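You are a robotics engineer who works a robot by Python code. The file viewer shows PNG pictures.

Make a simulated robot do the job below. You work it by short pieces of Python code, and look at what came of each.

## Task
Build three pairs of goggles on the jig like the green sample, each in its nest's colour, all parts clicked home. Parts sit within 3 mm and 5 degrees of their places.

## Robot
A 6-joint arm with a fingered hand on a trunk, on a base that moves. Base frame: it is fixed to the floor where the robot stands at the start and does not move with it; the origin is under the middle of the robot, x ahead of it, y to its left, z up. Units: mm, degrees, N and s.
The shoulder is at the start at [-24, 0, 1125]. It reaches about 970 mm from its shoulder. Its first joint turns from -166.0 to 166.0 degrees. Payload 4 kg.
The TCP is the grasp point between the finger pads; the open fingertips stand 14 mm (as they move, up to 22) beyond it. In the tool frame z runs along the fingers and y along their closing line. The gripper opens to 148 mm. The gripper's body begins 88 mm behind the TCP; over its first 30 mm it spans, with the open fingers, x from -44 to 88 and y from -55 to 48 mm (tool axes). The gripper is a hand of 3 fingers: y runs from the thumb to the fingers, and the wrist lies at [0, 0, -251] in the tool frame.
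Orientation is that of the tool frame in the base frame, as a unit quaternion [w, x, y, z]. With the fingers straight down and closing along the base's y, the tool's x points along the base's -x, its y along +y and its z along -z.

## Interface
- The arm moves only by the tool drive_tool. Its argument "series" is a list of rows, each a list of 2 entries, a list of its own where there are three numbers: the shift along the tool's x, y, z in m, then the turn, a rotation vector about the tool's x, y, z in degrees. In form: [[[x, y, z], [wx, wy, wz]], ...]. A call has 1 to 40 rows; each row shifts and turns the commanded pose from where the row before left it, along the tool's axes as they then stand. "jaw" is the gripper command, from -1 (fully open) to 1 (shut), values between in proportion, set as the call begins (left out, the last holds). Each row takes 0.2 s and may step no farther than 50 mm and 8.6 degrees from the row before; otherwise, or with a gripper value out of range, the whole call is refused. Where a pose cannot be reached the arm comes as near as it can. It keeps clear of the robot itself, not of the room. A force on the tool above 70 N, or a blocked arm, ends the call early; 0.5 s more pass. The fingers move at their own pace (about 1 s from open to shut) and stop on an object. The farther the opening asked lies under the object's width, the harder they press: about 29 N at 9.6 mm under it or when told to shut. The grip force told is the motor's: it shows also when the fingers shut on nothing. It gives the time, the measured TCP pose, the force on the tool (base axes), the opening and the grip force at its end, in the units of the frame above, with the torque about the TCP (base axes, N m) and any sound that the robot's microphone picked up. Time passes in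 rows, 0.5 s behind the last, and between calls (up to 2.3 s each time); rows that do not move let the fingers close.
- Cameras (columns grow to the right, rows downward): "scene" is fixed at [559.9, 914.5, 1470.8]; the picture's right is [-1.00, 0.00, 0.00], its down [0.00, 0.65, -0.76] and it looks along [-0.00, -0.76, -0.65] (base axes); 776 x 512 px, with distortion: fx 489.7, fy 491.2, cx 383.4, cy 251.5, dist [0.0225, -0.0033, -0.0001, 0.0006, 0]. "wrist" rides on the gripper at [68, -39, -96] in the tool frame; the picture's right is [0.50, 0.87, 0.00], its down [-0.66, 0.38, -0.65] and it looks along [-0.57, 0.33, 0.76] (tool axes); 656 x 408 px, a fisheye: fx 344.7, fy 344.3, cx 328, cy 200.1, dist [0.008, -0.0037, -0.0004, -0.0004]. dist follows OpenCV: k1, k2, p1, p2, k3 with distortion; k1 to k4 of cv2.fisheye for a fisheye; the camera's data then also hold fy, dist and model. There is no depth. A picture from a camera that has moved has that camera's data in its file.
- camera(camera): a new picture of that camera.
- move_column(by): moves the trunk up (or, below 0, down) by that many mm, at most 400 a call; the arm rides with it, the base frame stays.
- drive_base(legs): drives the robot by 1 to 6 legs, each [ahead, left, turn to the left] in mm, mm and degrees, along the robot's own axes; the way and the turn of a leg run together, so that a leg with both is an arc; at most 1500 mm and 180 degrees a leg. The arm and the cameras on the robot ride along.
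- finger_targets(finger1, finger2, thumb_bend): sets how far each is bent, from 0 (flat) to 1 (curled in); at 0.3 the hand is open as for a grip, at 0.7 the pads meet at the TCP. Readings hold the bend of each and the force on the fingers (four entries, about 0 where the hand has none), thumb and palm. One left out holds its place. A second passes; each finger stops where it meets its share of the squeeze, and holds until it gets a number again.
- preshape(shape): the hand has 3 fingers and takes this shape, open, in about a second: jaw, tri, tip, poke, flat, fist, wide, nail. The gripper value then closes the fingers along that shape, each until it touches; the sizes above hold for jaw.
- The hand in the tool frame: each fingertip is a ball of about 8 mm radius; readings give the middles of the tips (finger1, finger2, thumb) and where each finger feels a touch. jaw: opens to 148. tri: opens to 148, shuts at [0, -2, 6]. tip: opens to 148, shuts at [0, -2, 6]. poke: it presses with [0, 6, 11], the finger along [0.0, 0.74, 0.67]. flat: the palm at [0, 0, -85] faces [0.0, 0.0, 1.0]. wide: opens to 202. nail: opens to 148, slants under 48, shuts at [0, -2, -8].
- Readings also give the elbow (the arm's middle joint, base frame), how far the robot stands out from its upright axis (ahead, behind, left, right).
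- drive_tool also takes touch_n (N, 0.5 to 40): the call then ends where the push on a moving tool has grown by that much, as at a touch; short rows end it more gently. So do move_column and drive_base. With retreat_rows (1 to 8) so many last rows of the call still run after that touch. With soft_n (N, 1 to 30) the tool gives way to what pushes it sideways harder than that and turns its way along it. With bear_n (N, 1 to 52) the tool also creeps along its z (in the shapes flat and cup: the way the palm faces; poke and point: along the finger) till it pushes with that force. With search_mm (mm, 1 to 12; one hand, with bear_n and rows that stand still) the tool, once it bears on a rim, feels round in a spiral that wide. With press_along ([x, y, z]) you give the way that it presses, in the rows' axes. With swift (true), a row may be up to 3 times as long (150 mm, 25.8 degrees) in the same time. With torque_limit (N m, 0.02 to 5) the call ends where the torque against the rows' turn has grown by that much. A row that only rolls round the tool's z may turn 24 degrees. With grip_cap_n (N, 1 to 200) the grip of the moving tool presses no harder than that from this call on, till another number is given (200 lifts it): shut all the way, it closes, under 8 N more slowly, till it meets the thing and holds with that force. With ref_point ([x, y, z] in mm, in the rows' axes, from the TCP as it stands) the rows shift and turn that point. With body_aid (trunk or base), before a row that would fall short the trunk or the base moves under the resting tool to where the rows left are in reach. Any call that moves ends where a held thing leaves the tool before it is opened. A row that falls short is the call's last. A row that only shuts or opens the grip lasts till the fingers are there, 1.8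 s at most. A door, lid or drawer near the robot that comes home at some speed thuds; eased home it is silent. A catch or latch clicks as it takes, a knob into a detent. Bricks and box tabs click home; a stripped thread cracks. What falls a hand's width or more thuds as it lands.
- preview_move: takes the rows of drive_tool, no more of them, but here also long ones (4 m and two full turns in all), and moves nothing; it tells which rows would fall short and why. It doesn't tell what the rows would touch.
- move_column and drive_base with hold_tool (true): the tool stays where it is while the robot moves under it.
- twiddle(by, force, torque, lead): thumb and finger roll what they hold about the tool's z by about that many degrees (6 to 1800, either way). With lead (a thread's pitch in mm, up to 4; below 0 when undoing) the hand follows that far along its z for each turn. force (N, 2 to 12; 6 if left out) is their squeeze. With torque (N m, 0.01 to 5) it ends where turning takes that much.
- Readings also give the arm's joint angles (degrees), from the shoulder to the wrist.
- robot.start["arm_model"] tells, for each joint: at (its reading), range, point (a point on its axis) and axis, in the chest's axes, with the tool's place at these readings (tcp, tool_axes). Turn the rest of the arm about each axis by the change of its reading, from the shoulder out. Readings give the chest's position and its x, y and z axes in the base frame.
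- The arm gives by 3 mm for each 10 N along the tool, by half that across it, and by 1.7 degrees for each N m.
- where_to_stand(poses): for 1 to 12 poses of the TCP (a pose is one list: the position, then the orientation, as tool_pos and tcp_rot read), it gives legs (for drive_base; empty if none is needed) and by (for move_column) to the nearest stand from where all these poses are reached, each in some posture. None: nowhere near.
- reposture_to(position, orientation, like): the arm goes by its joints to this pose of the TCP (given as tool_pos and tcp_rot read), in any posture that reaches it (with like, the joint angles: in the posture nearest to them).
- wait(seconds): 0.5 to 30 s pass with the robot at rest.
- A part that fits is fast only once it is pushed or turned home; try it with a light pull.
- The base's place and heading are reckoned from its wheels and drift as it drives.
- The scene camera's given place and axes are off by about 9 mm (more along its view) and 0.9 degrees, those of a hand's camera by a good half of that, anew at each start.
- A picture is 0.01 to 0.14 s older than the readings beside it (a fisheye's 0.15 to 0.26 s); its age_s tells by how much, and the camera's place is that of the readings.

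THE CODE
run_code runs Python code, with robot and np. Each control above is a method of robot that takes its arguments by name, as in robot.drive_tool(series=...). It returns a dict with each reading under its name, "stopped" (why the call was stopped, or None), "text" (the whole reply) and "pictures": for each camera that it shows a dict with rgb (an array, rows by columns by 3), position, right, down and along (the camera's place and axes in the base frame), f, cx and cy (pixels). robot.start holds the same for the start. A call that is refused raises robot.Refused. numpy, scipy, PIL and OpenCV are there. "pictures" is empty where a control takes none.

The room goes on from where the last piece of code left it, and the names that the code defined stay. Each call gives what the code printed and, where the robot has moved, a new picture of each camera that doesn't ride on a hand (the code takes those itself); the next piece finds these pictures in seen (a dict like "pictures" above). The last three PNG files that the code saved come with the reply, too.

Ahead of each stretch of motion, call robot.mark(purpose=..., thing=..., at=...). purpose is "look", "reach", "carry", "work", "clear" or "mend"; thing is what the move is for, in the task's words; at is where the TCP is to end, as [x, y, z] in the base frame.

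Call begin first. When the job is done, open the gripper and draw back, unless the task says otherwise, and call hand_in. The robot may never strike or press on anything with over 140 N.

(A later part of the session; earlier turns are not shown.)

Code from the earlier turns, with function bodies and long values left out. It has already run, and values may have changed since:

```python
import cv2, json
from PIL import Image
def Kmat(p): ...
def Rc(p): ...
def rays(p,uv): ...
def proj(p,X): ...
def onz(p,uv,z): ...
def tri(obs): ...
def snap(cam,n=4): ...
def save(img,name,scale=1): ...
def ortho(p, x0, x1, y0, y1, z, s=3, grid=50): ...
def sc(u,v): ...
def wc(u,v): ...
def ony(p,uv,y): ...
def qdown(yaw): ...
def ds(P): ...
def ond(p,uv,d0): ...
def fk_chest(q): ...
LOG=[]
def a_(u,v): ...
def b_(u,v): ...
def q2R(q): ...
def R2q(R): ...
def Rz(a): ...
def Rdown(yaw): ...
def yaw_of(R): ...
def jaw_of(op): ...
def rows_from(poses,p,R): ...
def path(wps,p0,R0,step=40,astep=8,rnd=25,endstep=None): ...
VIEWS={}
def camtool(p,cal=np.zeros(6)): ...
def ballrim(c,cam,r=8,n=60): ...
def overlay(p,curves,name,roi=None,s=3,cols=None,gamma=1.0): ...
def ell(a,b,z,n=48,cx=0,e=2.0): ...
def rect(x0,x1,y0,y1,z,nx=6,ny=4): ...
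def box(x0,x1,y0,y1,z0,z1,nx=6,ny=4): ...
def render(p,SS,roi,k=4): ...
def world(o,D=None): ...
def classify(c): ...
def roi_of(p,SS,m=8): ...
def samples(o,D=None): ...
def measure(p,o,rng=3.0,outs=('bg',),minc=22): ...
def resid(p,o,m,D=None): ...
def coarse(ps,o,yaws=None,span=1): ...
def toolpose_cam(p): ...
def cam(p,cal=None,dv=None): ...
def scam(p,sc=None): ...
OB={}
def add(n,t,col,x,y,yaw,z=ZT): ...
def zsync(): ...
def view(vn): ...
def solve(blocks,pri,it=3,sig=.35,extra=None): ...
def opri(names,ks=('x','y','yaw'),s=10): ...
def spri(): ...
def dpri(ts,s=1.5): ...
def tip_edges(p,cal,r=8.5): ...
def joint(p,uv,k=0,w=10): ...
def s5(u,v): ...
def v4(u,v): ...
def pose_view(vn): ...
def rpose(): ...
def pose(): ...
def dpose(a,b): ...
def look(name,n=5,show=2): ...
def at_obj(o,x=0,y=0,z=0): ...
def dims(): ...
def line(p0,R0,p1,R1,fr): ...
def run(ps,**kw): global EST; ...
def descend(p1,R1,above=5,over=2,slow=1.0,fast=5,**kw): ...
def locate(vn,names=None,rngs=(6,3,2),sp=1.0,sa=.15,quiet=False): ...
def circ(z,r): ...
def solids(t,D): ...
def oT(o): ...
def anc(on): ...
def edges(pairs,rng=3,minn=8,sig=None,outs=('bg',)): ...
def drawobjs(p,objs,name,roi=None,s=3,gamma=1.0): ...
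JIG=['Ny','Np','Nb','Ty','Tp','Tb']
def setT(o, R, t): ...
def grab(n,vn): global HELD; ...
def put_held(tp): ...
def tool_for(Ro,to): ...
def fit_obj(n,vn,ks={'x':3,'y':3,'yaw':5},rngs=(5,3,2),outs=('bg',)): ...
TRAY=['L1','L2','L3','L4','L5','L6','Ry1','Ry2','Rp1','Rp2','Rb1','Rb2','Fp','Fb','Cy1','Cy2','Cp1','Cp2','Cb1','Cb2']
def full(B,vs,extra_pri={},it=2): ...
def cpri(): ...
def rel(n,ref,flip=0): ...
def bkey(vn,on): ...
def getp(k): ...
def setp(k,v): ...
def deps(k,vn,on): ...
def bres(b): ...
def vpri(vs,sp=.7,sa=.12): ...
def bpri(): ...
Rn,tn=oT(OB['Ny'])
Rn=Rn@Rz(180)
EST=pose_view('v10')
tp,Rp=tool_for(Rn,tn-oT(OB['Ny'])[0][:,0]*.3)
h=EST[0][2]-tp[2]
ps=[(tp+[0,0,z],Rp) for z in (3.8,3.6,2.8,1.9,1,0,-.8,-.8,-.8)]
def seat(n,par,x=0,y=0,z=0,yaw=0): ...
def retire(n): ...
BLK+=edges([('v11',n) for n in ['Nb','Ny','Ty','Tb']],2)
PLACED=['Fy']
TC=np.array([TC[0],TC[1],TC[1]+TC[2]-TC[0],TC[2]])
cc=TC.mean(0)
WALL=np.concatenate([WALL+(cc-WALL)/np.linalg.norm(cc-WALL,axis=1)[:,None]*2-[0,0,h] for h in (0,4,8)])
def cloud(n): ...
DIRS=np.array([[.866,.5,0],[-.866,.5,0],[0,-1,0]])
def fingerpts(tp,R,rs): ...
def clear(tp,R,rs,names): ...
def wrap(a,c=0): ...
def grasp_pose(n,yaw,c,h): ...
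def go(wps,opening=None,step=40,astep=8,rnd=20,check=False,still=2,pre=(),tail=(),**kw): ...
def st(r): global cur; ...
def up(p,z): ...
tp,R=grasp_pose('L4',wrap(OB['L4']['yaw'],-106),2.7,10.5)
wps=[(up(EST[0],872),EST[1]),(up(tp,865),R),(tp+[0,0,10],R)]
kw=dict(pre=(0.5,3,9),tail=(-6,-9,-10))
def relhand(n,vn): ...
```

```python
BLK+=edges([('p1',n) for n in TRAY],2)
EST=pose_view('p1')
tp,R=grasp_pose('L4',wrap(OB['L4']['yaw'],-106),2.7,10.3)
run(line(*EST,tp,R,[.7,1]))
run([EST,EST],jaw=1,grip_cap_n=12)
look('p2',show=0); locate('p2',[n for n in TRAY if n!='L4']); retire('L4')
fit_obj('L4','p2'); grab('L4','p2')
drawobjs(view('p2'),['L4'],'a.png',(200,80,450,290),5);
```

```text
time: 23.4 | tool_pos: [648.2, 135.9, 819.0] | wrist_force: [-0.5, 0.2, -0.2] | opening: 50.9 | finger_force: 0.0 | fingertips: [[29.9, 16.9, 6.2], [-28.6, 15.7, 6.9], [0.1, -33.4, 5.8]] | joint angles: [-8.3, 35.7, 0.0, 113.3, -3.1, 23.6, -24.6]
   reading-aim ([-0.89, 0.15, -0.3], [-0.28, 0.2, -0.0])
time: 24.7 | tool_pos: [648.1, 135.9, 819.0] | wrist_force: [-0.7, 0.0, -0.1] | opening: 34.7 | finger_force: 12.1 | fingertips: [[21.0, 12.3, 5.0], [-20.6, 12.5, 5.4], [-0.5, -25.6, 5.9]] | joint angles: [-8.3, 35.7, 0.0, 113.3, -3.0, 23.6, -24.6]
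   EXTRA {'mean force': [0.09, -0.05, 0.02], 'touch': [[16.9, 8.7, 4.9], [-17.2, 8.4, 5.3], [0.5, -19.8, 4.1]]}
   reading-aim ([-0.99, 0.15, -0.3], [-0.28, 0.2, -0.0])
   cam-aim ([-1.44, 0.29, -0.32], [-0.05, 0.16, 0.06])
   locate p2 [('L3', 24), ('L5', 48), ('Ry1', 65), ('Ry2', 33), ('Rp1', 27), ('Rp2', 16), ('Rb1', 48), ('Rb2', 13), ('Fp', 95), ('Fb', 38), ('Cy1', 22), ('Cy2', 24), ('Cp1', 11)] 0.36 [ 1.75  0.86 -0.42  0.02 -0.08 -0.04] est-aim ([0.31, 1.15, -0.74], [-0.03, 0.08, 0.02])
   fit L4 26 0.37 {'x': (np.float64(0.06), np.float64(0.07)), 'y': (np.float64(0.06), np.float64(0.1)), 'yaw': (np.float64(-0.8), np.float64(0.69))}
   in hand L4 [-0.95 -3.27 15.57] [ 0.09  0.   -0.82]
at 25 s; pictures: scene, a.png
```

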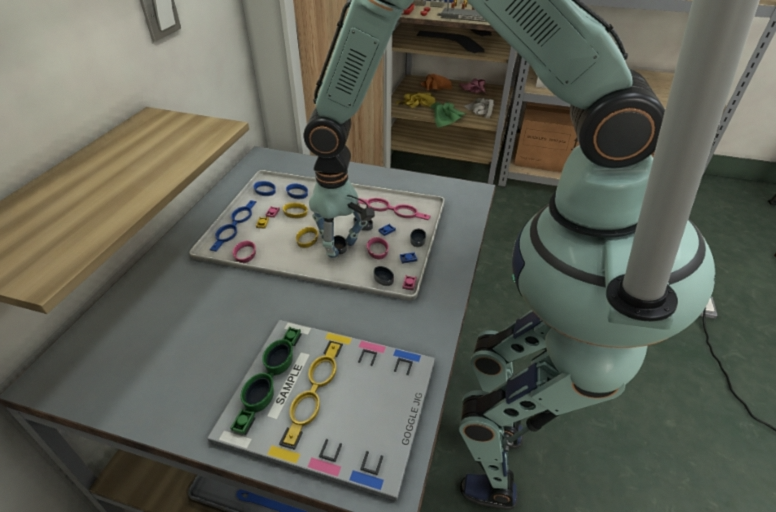

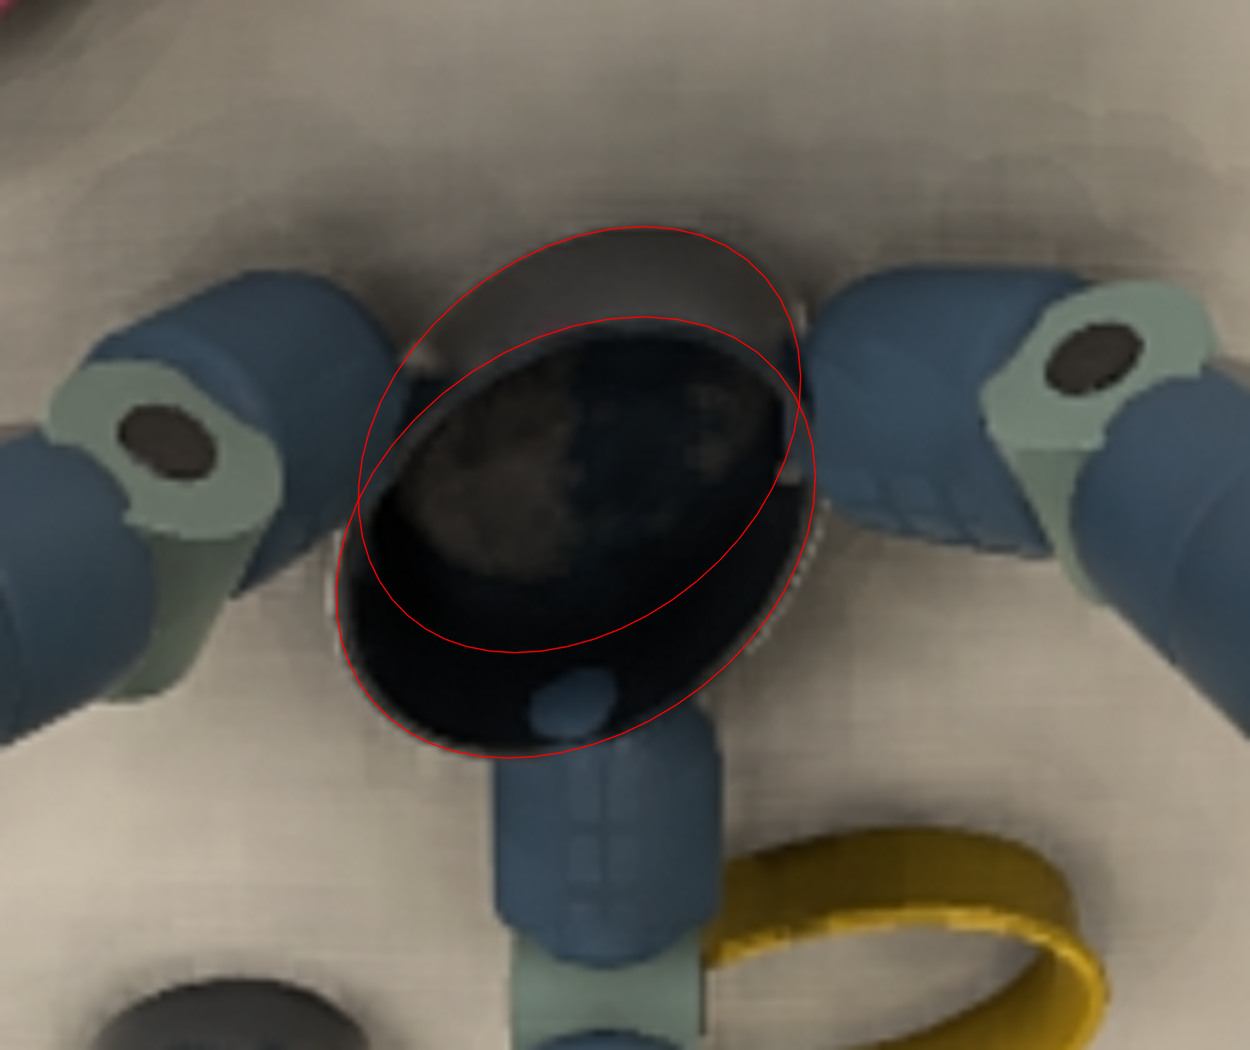

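```python
def slot(F,side,x,z=0):
    # side=+1: left (+s) ; returns pose in world, x axis along the jig's x
    Rf,tf=oT(OB[F]); Rj=oT(OB['J'])[0]
    if Rf[:,0]@Rj[:,0]<0: Rf=Rf@Rz(180)
    return Rf,tf+Rf@np.array([side*x,0,z],float)
def tool_near(Ro,to,yaw):
    c=[tool_for(Ro@Rz(k),to) for k in (0,180)]
    return min(c,key=lambda a:abs(wrap(yaw_of(a[1])-yaw)))
def carry(Ro,to,hover,yaw=-106,zc=872,**kw):
    tp,Rp=tool_near(Ro,to,yaw); p0,R0=EST
    wps=[(up(p0,zc-8),R0),(up(tp,zc),Rp),(tp+[0,0,hover+4],Rp)]
    return go(wps,tail=(-3,-4),pre=(4,),**kw)
EST=pose_view('p2')
Ro,to=slot('Fy',-1,34)
robot.mark(purpose='carry',thing='lens',at=list(tool_near(Ro,to,-106)[0]))
carry(Ro,to,14)
look('h1'); locate('h1',JIG+PLACED)
put_held(pose_view('h1'))
fit_obj('L4','h1',{'x':2,'y':2,'z':2,'yaw':3,'rx':3,'ry':3},rngs=(6,4,2,2),outs=('bg','yellow')); grab('L4','h1'); rel('L4',(Ro,to))
drawobjs(view('h1'),['L4','Fy']+JIG,'a.png',(200,0,530,290),4,gamma=.75);
```

```text
time: 28.2 | tool_pos: [649.2, 448.3, 841.6] | wrist_force: [0.6, 0.0, -0.4] | opening: 34.8 | finger_force: 12.1 | fingertips: [[20.8, 12.3, 4.8], [-19.9, 11.0, 5.1], [-0.5, -25.6, 5.9]] | joint angles: [-45.0, 40.2, 0.0, 101.0, -10.0, 34.0, 51.8]
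   EXTRA {'mean force': [0.05, 0.15, -0.17], 'touch': [[19.2, 8.3, 4.9], [-16.8, 6.9, 4.5], [1.1, -20.3, 6.0]]}
   reading-aim ([-1.47, 0.02, 0.75], [-0.34, -0.04, 0.18])
   cam-aim ([-1.75, -0.97, 0.83], [-0.41, 0.04, 0.21])
   locate h1 [('Ny', 14), ('Np', 25), ('Nb', 36), ('Ty', 20), ('Tb', 20), ('Fy', 27)] 0.35 [ 1.58  0.26 -1.    0.07 -0.02 -0.15] est-aim ([-0.17, -0.71, -0.18], [-0.34, 0.02, 0.06])
   fit L4 16 0.39 {'x': (np.float64(-0.41), np.float64(0.24)), 'y': (np.float64(1.65), np.float64(0.5)), 'z': (np.float64(1.96), np.float64(0.54)), 'yaw': (np.float64(-0.64), np.float64(1.21)), 'rx': (np.float64(0.04), np.float64(1.51)), 'ry': (np.float64(2.46), np.float64(1.6))}
   in hand L4 [ 0.53 -4.1  13.6 ] [ 0.13  2.46 -1.46]
   rel L4 [ 0.65  0.79 15.79] [ 0.12  2.13 -0.58]
at 28 s; pictures: scene, h1.png, a.png
```

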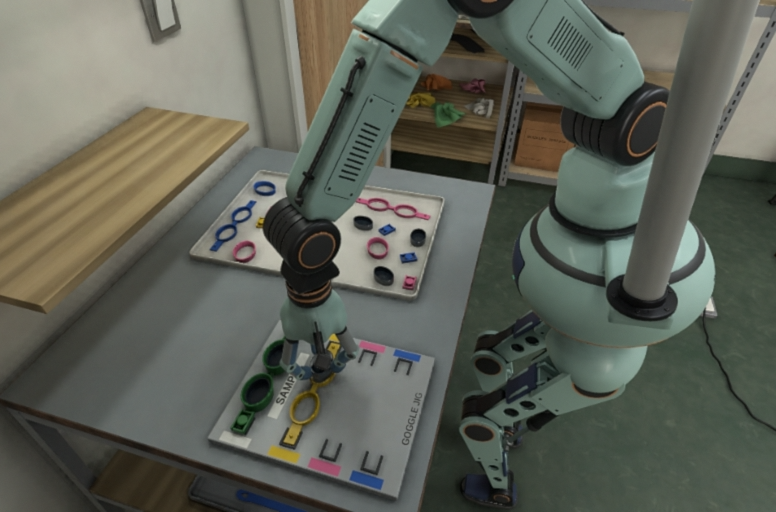

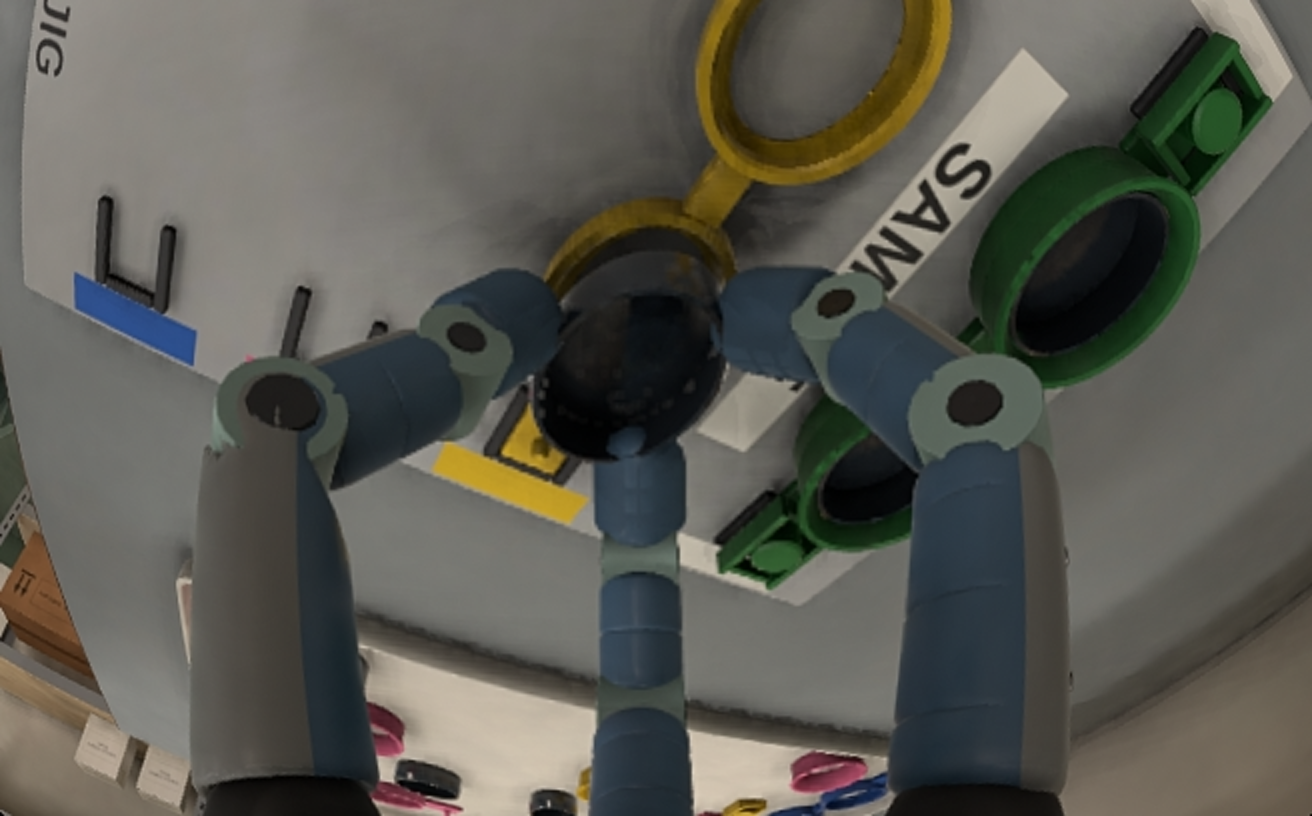

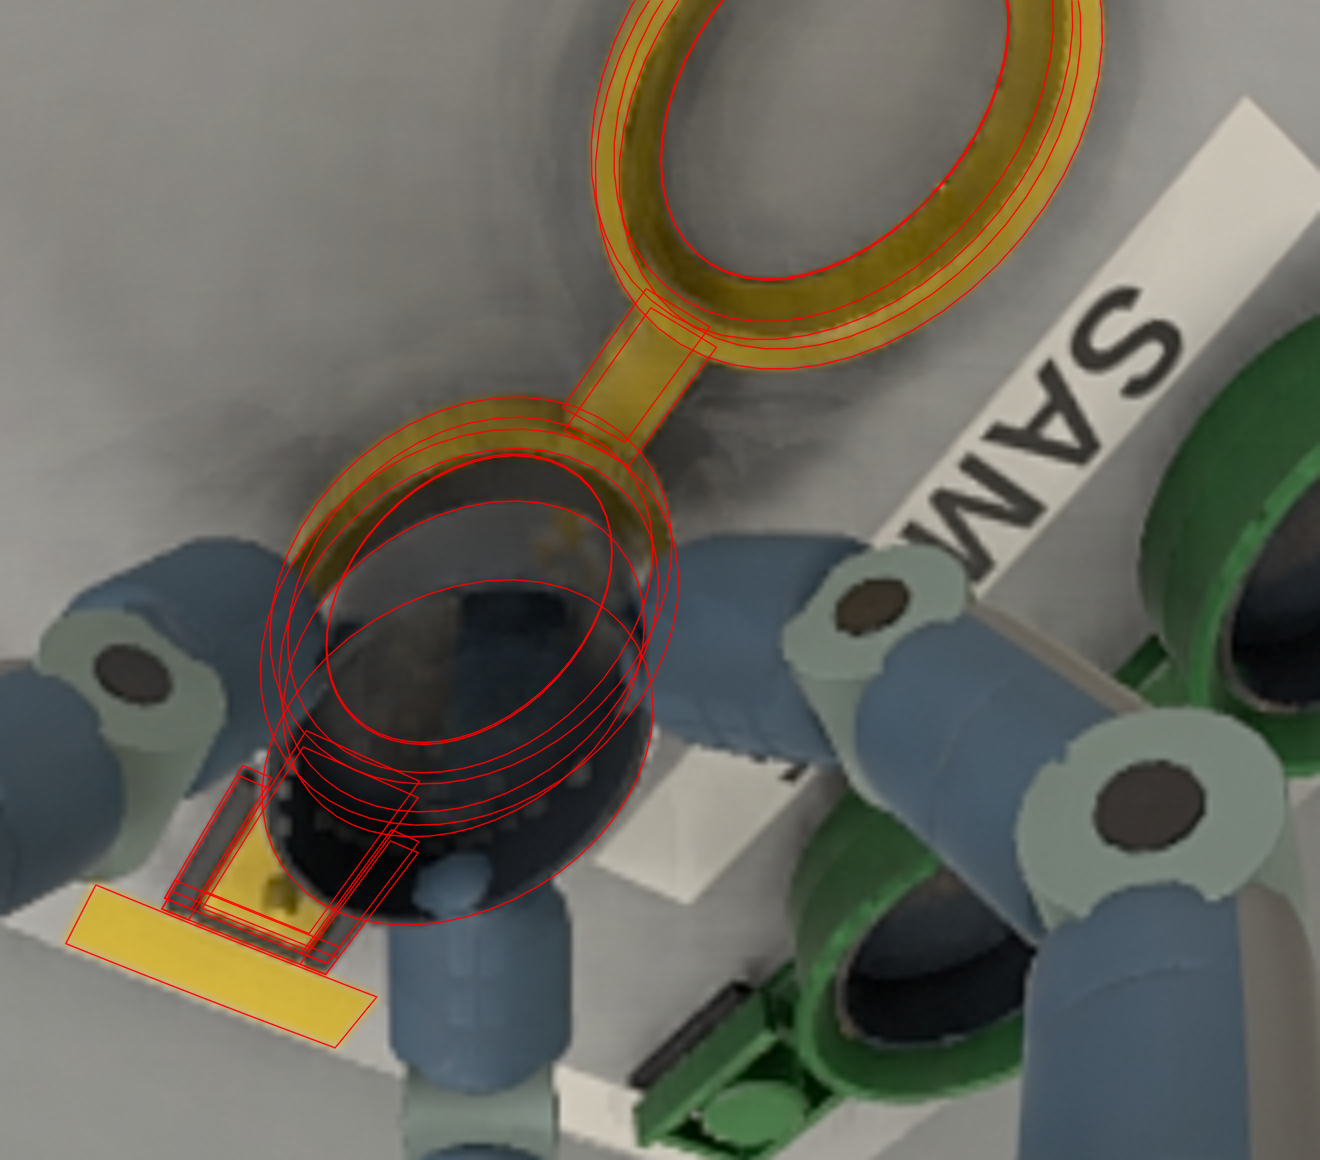

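```python
p=VIEWS['h1']
def hsv(p,pts):
    for n,(u,v) in pts.items():
        c=p['rgb'][v,u]; print(n,np.round(c),np.round(cv2.cvtColor((c/255).reshape(1,1,3).astype(np.float32),cv2.COLOR_RGB2HSV)[0,0],2))
hsv(p,dict(jig=(300,40),jigshade=(300,95),jigshade2=(372,108),inrim=(330,119),lenswall=(320,135),lensin=(310,190),yel=(305,108),yel2=(400,80),yelin=(365,50),finger=(260,150),finger2=(380,160),finger3=(320,250),U=(150,158),green=(520,110)))
cl=classify(p['rgb']); o=np.zeros(p['rgb'].shape,np.uint8)
for k,c in dict(bg=(200,200,200),dark=(60,60,60),yellow=(255,220,0),pink=(255,100,150),blue=(0,0,255),green=(0,160,0),finger=(0,255,255)).items(): o[cl[k]]=c
save(o,'a.png',2)
save(255*(p['rgb'][90:250,240:400]/255)**.6,'b.png',7)
```

```text
jig [101.  98.  93.] [38.57  0.08  0.4 ]
jigshade [79. 76. 71.] [38.46  0.1   0.31]
jigshade2 [34. 33. 30.] [42.86  0.12  0.13]
inrim [27. 26. 24.] [45.    0.12  0.11]
lenswall [39. 41. 40.] [1.6667e+02 4.0000e-02 1.6000e-01]
lensin [16. 18. 19.] [1.96e+02 1.60e-01 7.00e-02]
yel [95. 75. 20.] [43.87  0.78  0.37]
yel2 [72. 55. 12.] [42.77  0.83  0.28]
yelin [50. 40. 13.] [43.7   0.74  0.19]
finger [31. 40. 47.] [2.0494e+02 3.3000e-01 1.8000e-01]
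finger2 [46. 59. 71.] [206.88   0.35   0.28]
finger3 [53. 67. 79.] [206.31   0.33   0.31]
U [39. 37. 35.] [28.42  0.1   0.15]
green [23. 49. 24.] [121.9    0.52   0.19]
at 28 s; pictures: a.png, b.png
```

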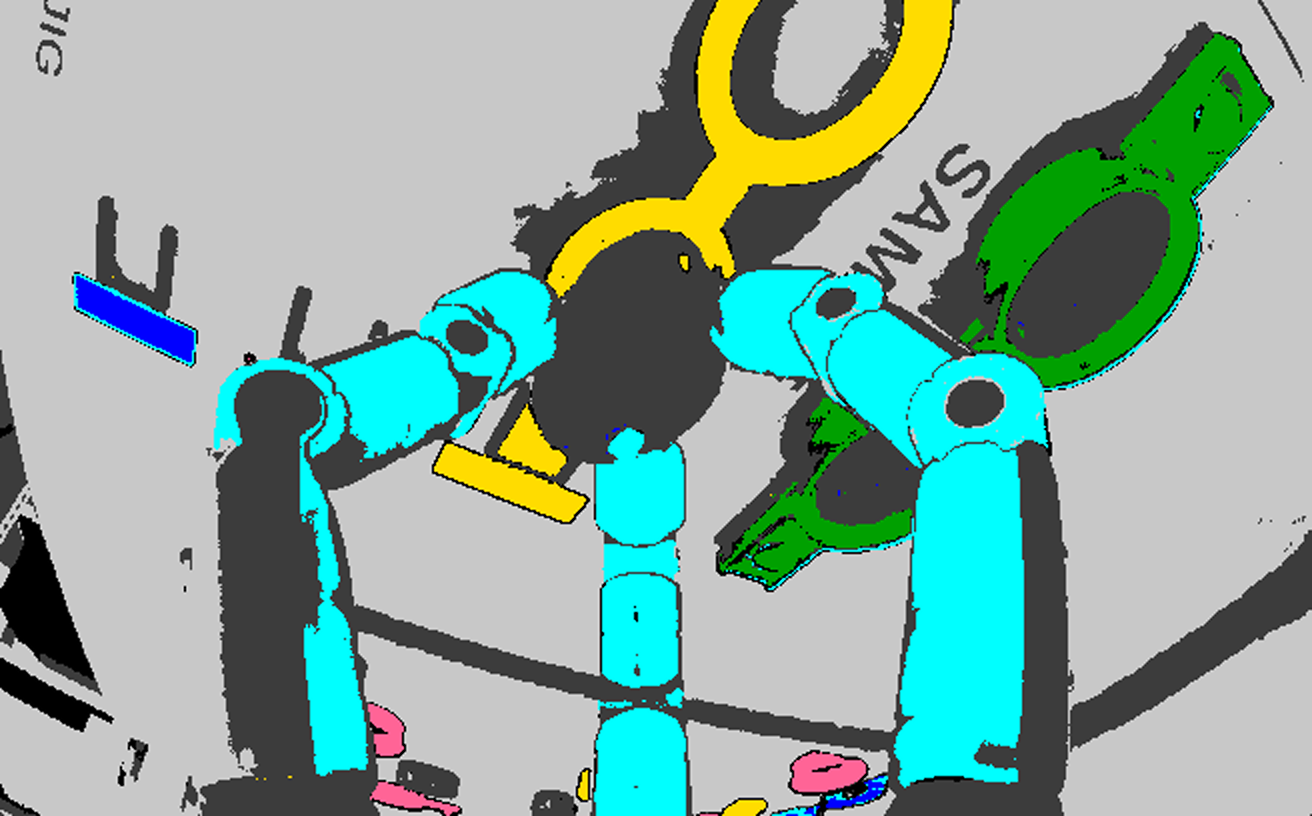

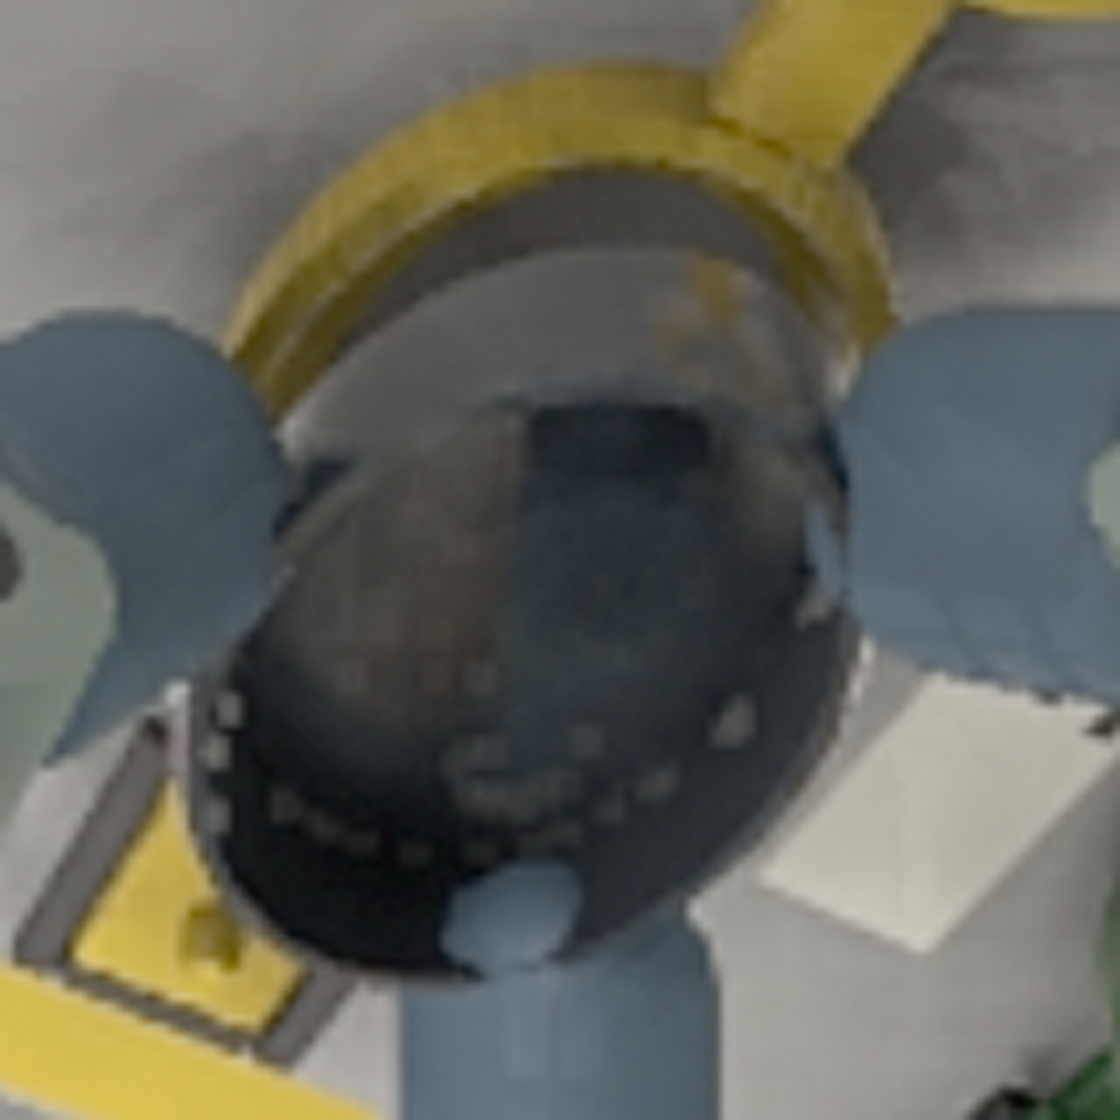

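```python
src4=r'''
def classify(c):
    c=np.asarray(c,np.float32); h=cv2.cvtColor((np.clip(c,0,255)/255).reshape(-1,1,3),cv2.COLOR_RGB2HSV).reshape(c.shape)
    H,S,V=h[...,0],h[...,1],h[...,2]
    d={'yellow':(H>35)&(H<62)&(S>.55),'pink':((H>320)|(H<2))&(S>.35)&(V>.12),'blue':(H>210)&(H<238)&(S>.55)&(V>.1),
       'dark':(V<.33)&((S<.42)|(V<.13)),'green':(H>95)&(H<150)&(S>.4),
       'bg':(V>.1)&(((S<.29)&(H>15)&(H<65))|(S<.12)),'finger':((H>195)&(H<215)&(S>.22)&(S<.5)&(V>.13))|((H>100)&(H<185)&(S>.1)&(S<.35)&(V>.22))}
    d['nf']=~d['finger']; d['any']=np.ones(H.shape,bool)
    return d
def edges(pairs,rng=3,minn=8,sig=None,outs=('bg',),minc=None):
    B=[]
    for vn,on in pairs:
        if OB[on]['t']=='none': continue
        p=view(vn); c=(oT(OB[on])[1]-p['position'])@Rc(p)
        if c[2]<-30 or (c[2]<np.linalg.norm(c)*.35 and OB[on]['t'] not in('nest','labels','frame')): continue
        m=measure(p,OB[on],rng,outs,minc or (10 if 'nf' in outs else 20))
        if m is not None and len(m)>=minn: B.append((vn,on,m,sig or (.5 if VIEWS[vn]['model']=='fisheye' else .8)))
    return B
def fit_obj(n,vn,ks={'x':3,'y':3,'yaw':5},rngs=(5,3,2),outs=('bg',)):
    global LASTB
    pri={('o',n,k):(OB[n][k],s) for k,s in ks.items()}
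    for rng in rngs:
        B=edges([(vn,n)],rng,sig=max(.5,rng/5),outs=outs); rms,sd=solve(B,pri,2)
    LASTB=B
    print('   fit',n,len(B[0][2]),round(rms,2),{k:(round(float(OB[n][k]-pri[('o',n,k)][0]),2),round(float(sd[('o',n,k)]),2)) for k in ks})
def showfit(vn,objs,B,name,roi=(220,70,420,260),s=6,gamma=.65):
    a=drawobjs(view(vn),objs,None,roi,s,gamma)
    for b in B:
        for u in b[2][:,1:3]: cv2.circle(a,tuple(int(v) for v in np.round(((u-roi[:2]+.5)*s-.5)*16)),32,(0,255,0),-1,cv2.LINE_AA,4)
    Image.fromarray(a).save(name)
'''
exec(src4)
locate('h1',JIG+PLACED)
fit_obj('Fy','h1',{'x':.4,'y':.4,'yaw':.3},rngs=(2,2))
HELD=('L4',Rdown(0).T@Rz(-.8),np.array([-.95,-3.27,15.57])); put_held(pose_view('h1'))
fit_obj('L4','h1',{'x':2,'y':2,'z':2,'yaw':3,'rx':3,'ry':3},rngs=(6,4,2,2),outs=('nf',)); grab('L4','h1'); Ro,to=slot('Fy',-1,34); rel('L4',(Ro,to))
showfit('h1',['L4'],LASTB,'a.png')
```

```text
locate h1 [('Ny', 16), ('Np', 26), ('Nb', 38), ('Ty', 22), ('Tb', 28), ('Fy', 109)] 0.44 [ 1.69  0.32 -1.05  0.    0.03 -0.17] est-aim ([-0.06, -0.66, -0.22], [-0.41, 0.07, 0.04])
   fit Fy 105 0.41 {'x': (-0.01, 0.04), 'y': (0.1, 0.03), 'yaw': (-0.19, 0.06)}
   fit L4 35 0.55 {'x': (-0.17, 0.15), 'y': (1.89, 0.29), 'z': (1.74, 0.36), 'yaw': (0.06, 0.73), 'rx': (0.47, 1.03), 'ry': (3.44, 0.68)}
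   in hand L4 [ 0.81 -3.94 13.82] [ 0.48  3.44 -0.73]
   rel L4 [ 1.    0.34 15.52] [0.43 3.02 0.31]
at 28 s; pictures: a.png
```

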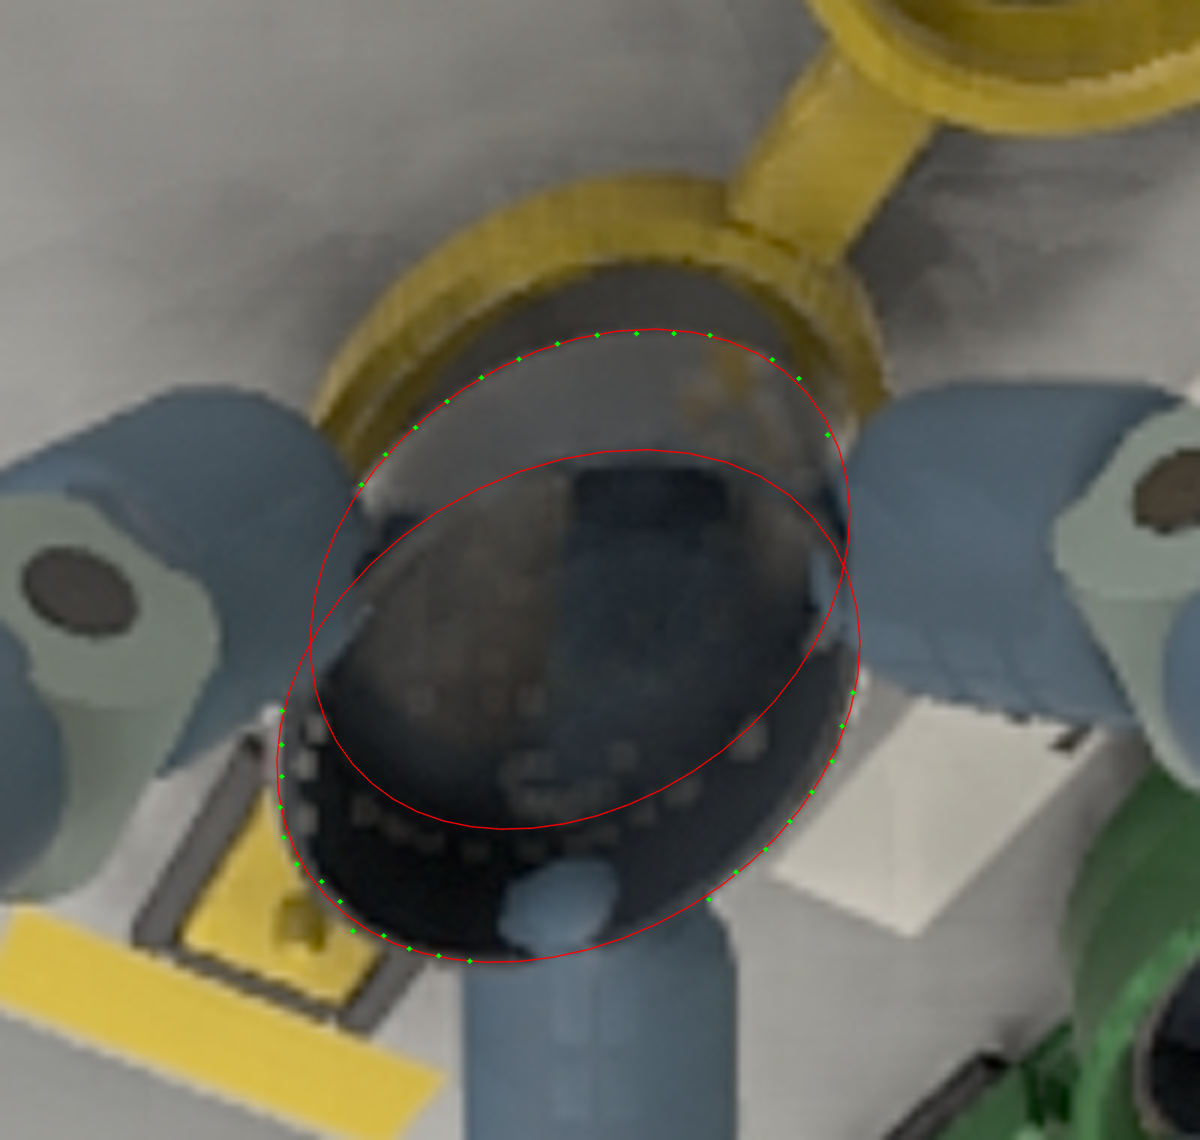

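```python
Hs=HELD
put_held(pose_view('p2'))
fit_obj('L4','p2',{'x':2,'y':2,'z':2,'yaw':3,'rx':3,'ry':3},rngs=(4,2,2),outs=('nf',)); grab('L4','p2')
showfit('p2',['L4'],LASTB,'a.png')
OB['tmp']=dict(OB['L4_1']); fit_obj('tmp','p1',{'x':2,'y':2,'z':2,'yaw':3,'rx':3,'ry':3} if OB['tmp'].update(rx=0,ry=0) is None and OB['tmp'].pop('on') else {},rngs=(4,2,2),outs=('nf',))
showfit('p1',['tmp'],LASTB,'b.png')
HELD=Hs; put_held(pose_view('h1'))
```

```text
fit L4 38 0.49 {'x': (0.64, 0.29), 'y': (-1.0, 0.24), 'z': (-1.27, 0.42), 'yaw': (-1.61, 0.75), 'rx': (-1.85, 1.01), 'ry': (-3.41, 0.84)}
   in hand L4 [-0.34 -3.66 15.09] [-1.37  0.03 -2.36]
   fit tmp 51 0.51 {'x': (0.13, 0.23), 'y': (-0.31, 0.2), 'z': (-0.42, 0.36), 'yaw': (-0.74, 0.53), 'rx': (-0.04, 0.74), 'ry': (-1.61, 0.82)}
at 28 s; pictures: a.png, b.png
```

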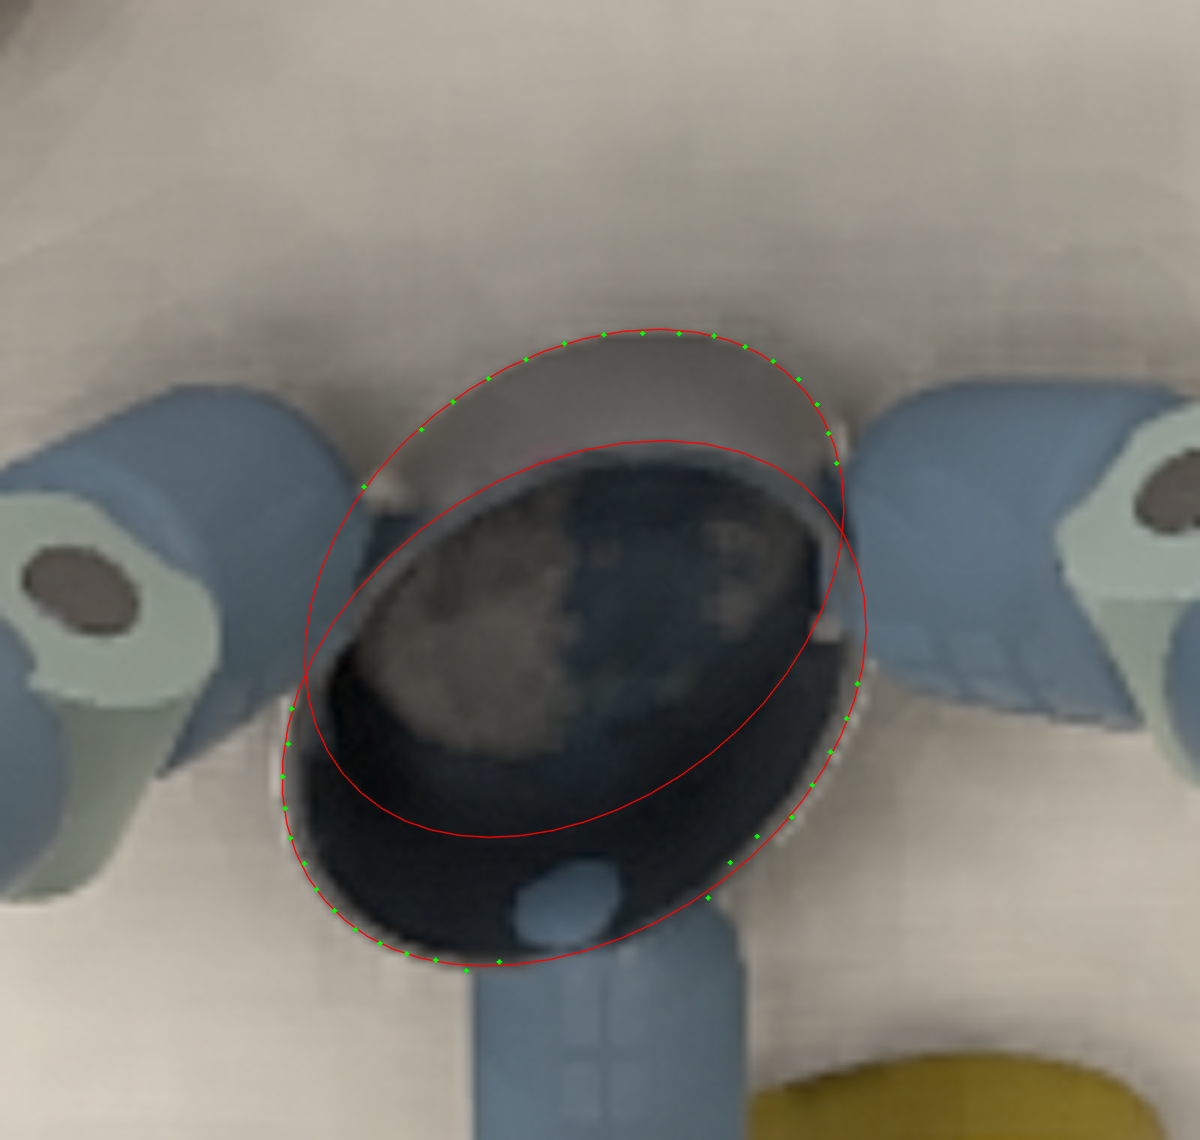

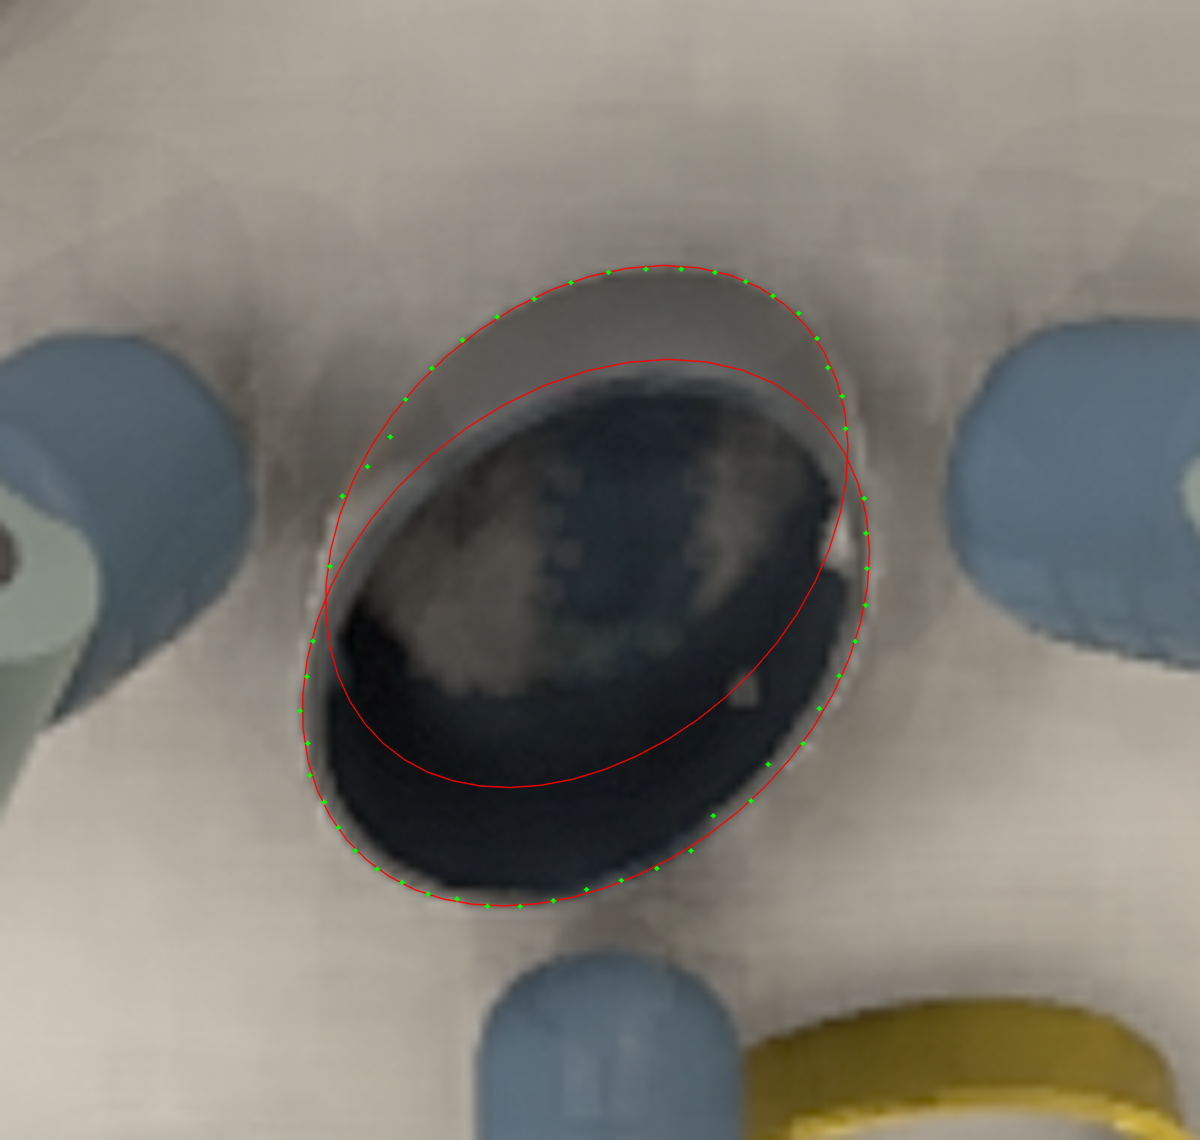

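```python
HELD=('L4',Rdown(0).T@Rz(-.8),np.array([-.8,-3.35,15.3])); put_held(pose_view('h1'))
TIGHT={'x':1.5,'y':1.5,'z':.15,'yaw':2,'rx':.3,'ry':.3}
fit_obj('L4','h1',TIGHT,rngs=(3,2),outs=('nf',)); grab('L4','h1'); rel('L4',(Ro,to))
EST=pose_view('h1')
def insert(Ro,to,zs,yaw=-106,level=False,**kw):
    tp,Rp=tool_near(Ro,to,yaw)
    if not level:
        Rp=Rdown(yaw_of(Rp)); tp=to-Rp@HELD[2]
    return run([(tp+[0,0,z],Rp) for z in zs],**kw)
insert(Ro,to,(12,9.5,8.3,7.3,6.3,5.3,4.3,3.5,3.5,3.5),touch_n=6)
look('i1',show=0); locate('i1',JIG+PLACED)
put_held(pose_view('i1')); fit_obj('L4','i1',{**TIGHT,'z':1},rngs=(3,2),outs=('nf',)); grab('L4','i1'); rel('L4',(Ro,to))
showfit('i1',['L4'],LASTB,'a.png')
```

```text
fit L4 36 0.79 {'x': (-0.11, 0.07), 'y': (0.49, 0.12), 'z': (0.14, 0.13), 'yaw': (-1.43, 0.59), 'rx': (0.05, 0.29), 'ry': (0.04, 0.27)}
   in hand L4 [-0.36 -3.59 15.15] [ 0.04  0.04 -2.23]
   rel L4 [-0.17 -0.03 14.2 ] [ 0.01 -0.37 -1.18]
time: 30.2 | tool_pos: [649.2, 449.5, 834.0] | wrist_force: [0.5, -1.1, 0.2] | opening: 35.2 | finger_force: 11.9 | fingertips: [[21.7, 11.5, 5.2], [-20.6, 10.1, 5.2], [-0.2, -25.2, 5.3]] | joint angles: [-44.9, 40.8, 0.0, 101.5, -10.1, 32.2, 50.9]
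   STOPPED stopped in row 7: the force on the tool changed by as much as was asked; the commanded pose now lies on the row's line, as far along as the tool got
   EXTRA {'touch': [[19.1, 7.5, 6.1], [-15.4, 5.9, 5.0], [0.8, -20.6, 6.8]]}
   reading-aim ([-1.41, 1.74, 4.06], [0.28, -0.36, -0.05])
   cam-aim ([1.18, -2.39, -1.39], [-0.04, 0.02, 0.01])
   locate i1 [('Ny', 17), ('Np', 15), ('Nb', 38), ('Ty', 20), ('Tb', 26), ('Fy', 88)] 0.39 [-0.38  1.12  0.51 -0.04 -0.08 -0.14] est-aim ([0.8, -1.27, -0.87], [-0.08, -0.06, -0.13])
   fit L4 26 0.66 {'x': (-0.58, 0.09), 'y': (0.75, 0.31), 'z': (0.76, 0.33), 'yaw': (-0.56, 0.73), 'rx': (0.01, 0.29), 'ry': (0.0, 0.28)}
   in hand L4 [ 0.23 -4.33 14.39] [ 0.05  0.04 -2.79]
   rel L4 [0.92 1.39 7.43] [ 0.4   0.36 -0.74]
at 30 s; pictures: scene, a.png
```

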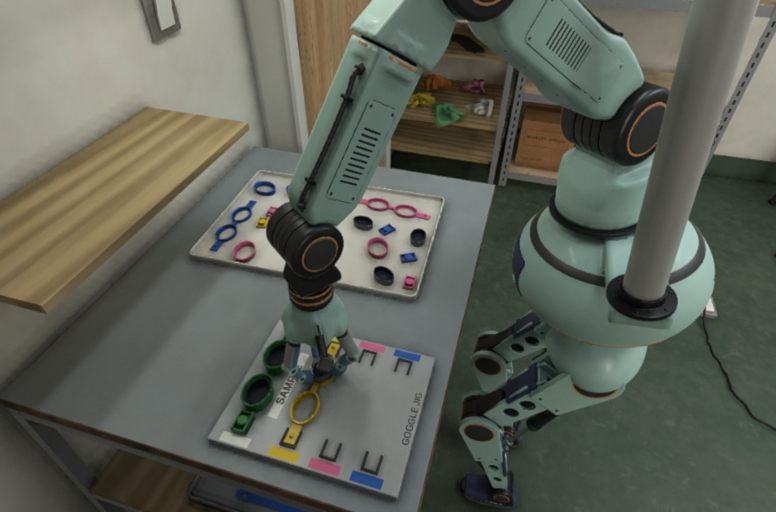

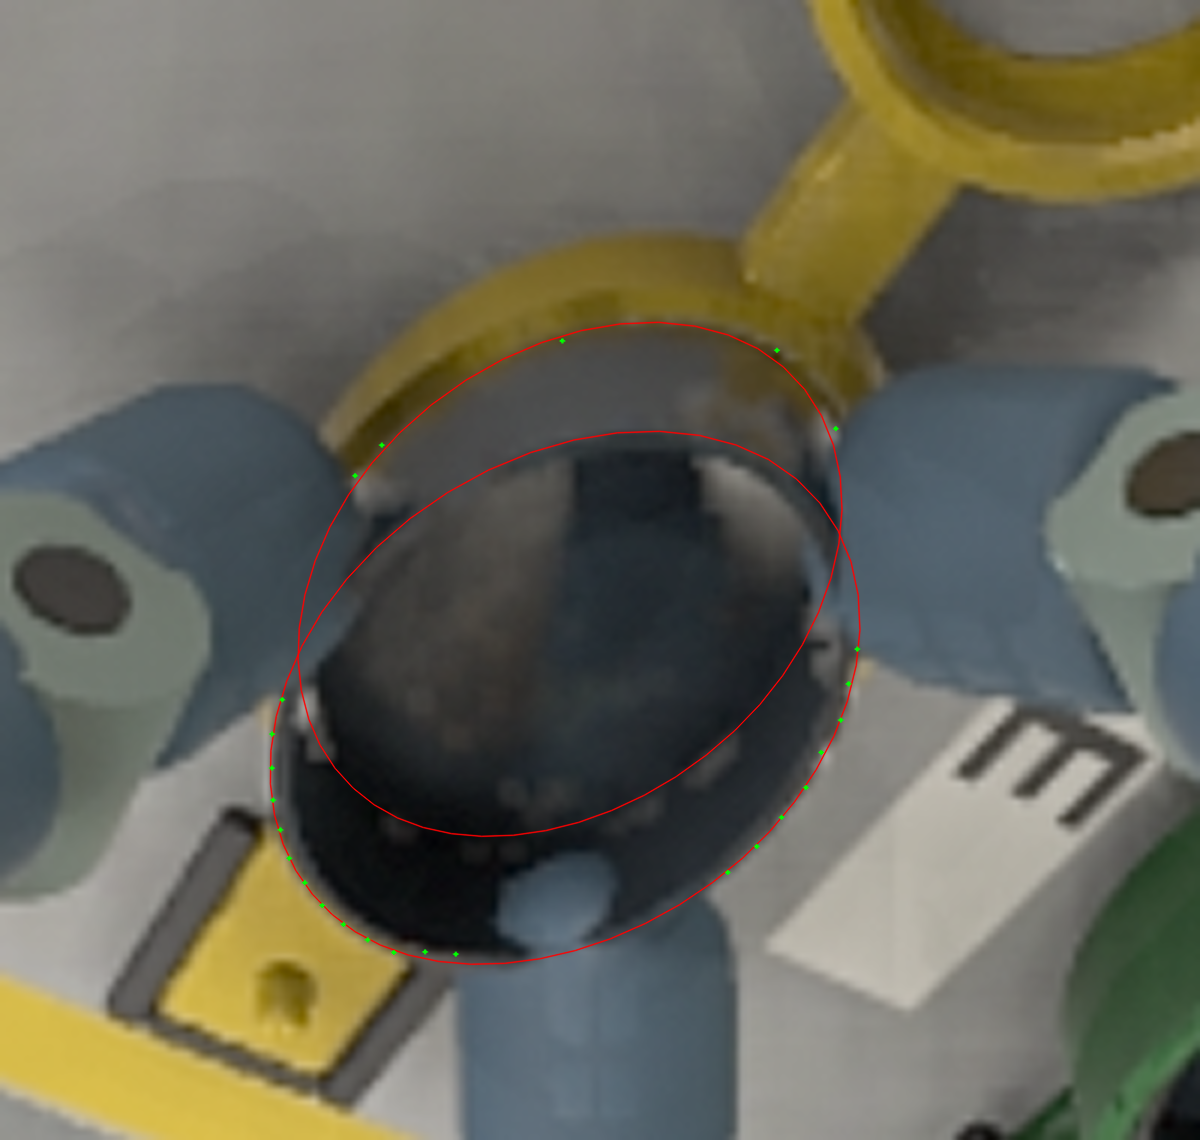

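```python
HELD=('L4',Rdown(0).T@Rz(-1.5),np.array([-.5,-3.5,15.2])); put_held(pose_view('i1'))
fit_obj('L4','i1',{**TIGHT,'z':.05},rngs=(3,2),outs=('nf',)); grab('L4','i1')
fit_obj('Fy','i1',{'x':.4,'y':.4,'yaw':.3},rngs=(2,2)); Ro,to=slot('Fy',-1,34); rel('L4',(Ro,to))
a=drawobjs(view('i1'),['L4','Fy'],None,(255,95,385,245),7,.6); b=drawobjs(view('i1'),[],None,(255,95,385,245),7,.6)
Image.fromarray(np.hstack([a,b])).save('a.png')
save(255*(VIEWS['h1']['rgb'][0:110,330:490]/255)**.6,'b.png',8)
```

```text
fit L4 22 0.59 {'x': (-0.51, 0.08), 'y': (-0.04, 0.14), 'z': (0.0, 0.05), 'yaw': (-1.31, 0.67), 'rx': (0.04, 0.29), 'ry': (0.08, 0.29)}
   in hand L4 [-0.67 -3.99 15.19] [ 0.04  0.07 -2.81]
   fit Fy 91 0.31 {'x': (-0.0, 0.04), 'y': (0.04, 0.03), 'yaw': (-0.04, 0.06)}
   rel L4 [0.04 0.94 6.62] [ 0.39  0.38 -0.72]
at 30 s; pictures: a.png, b.png
```

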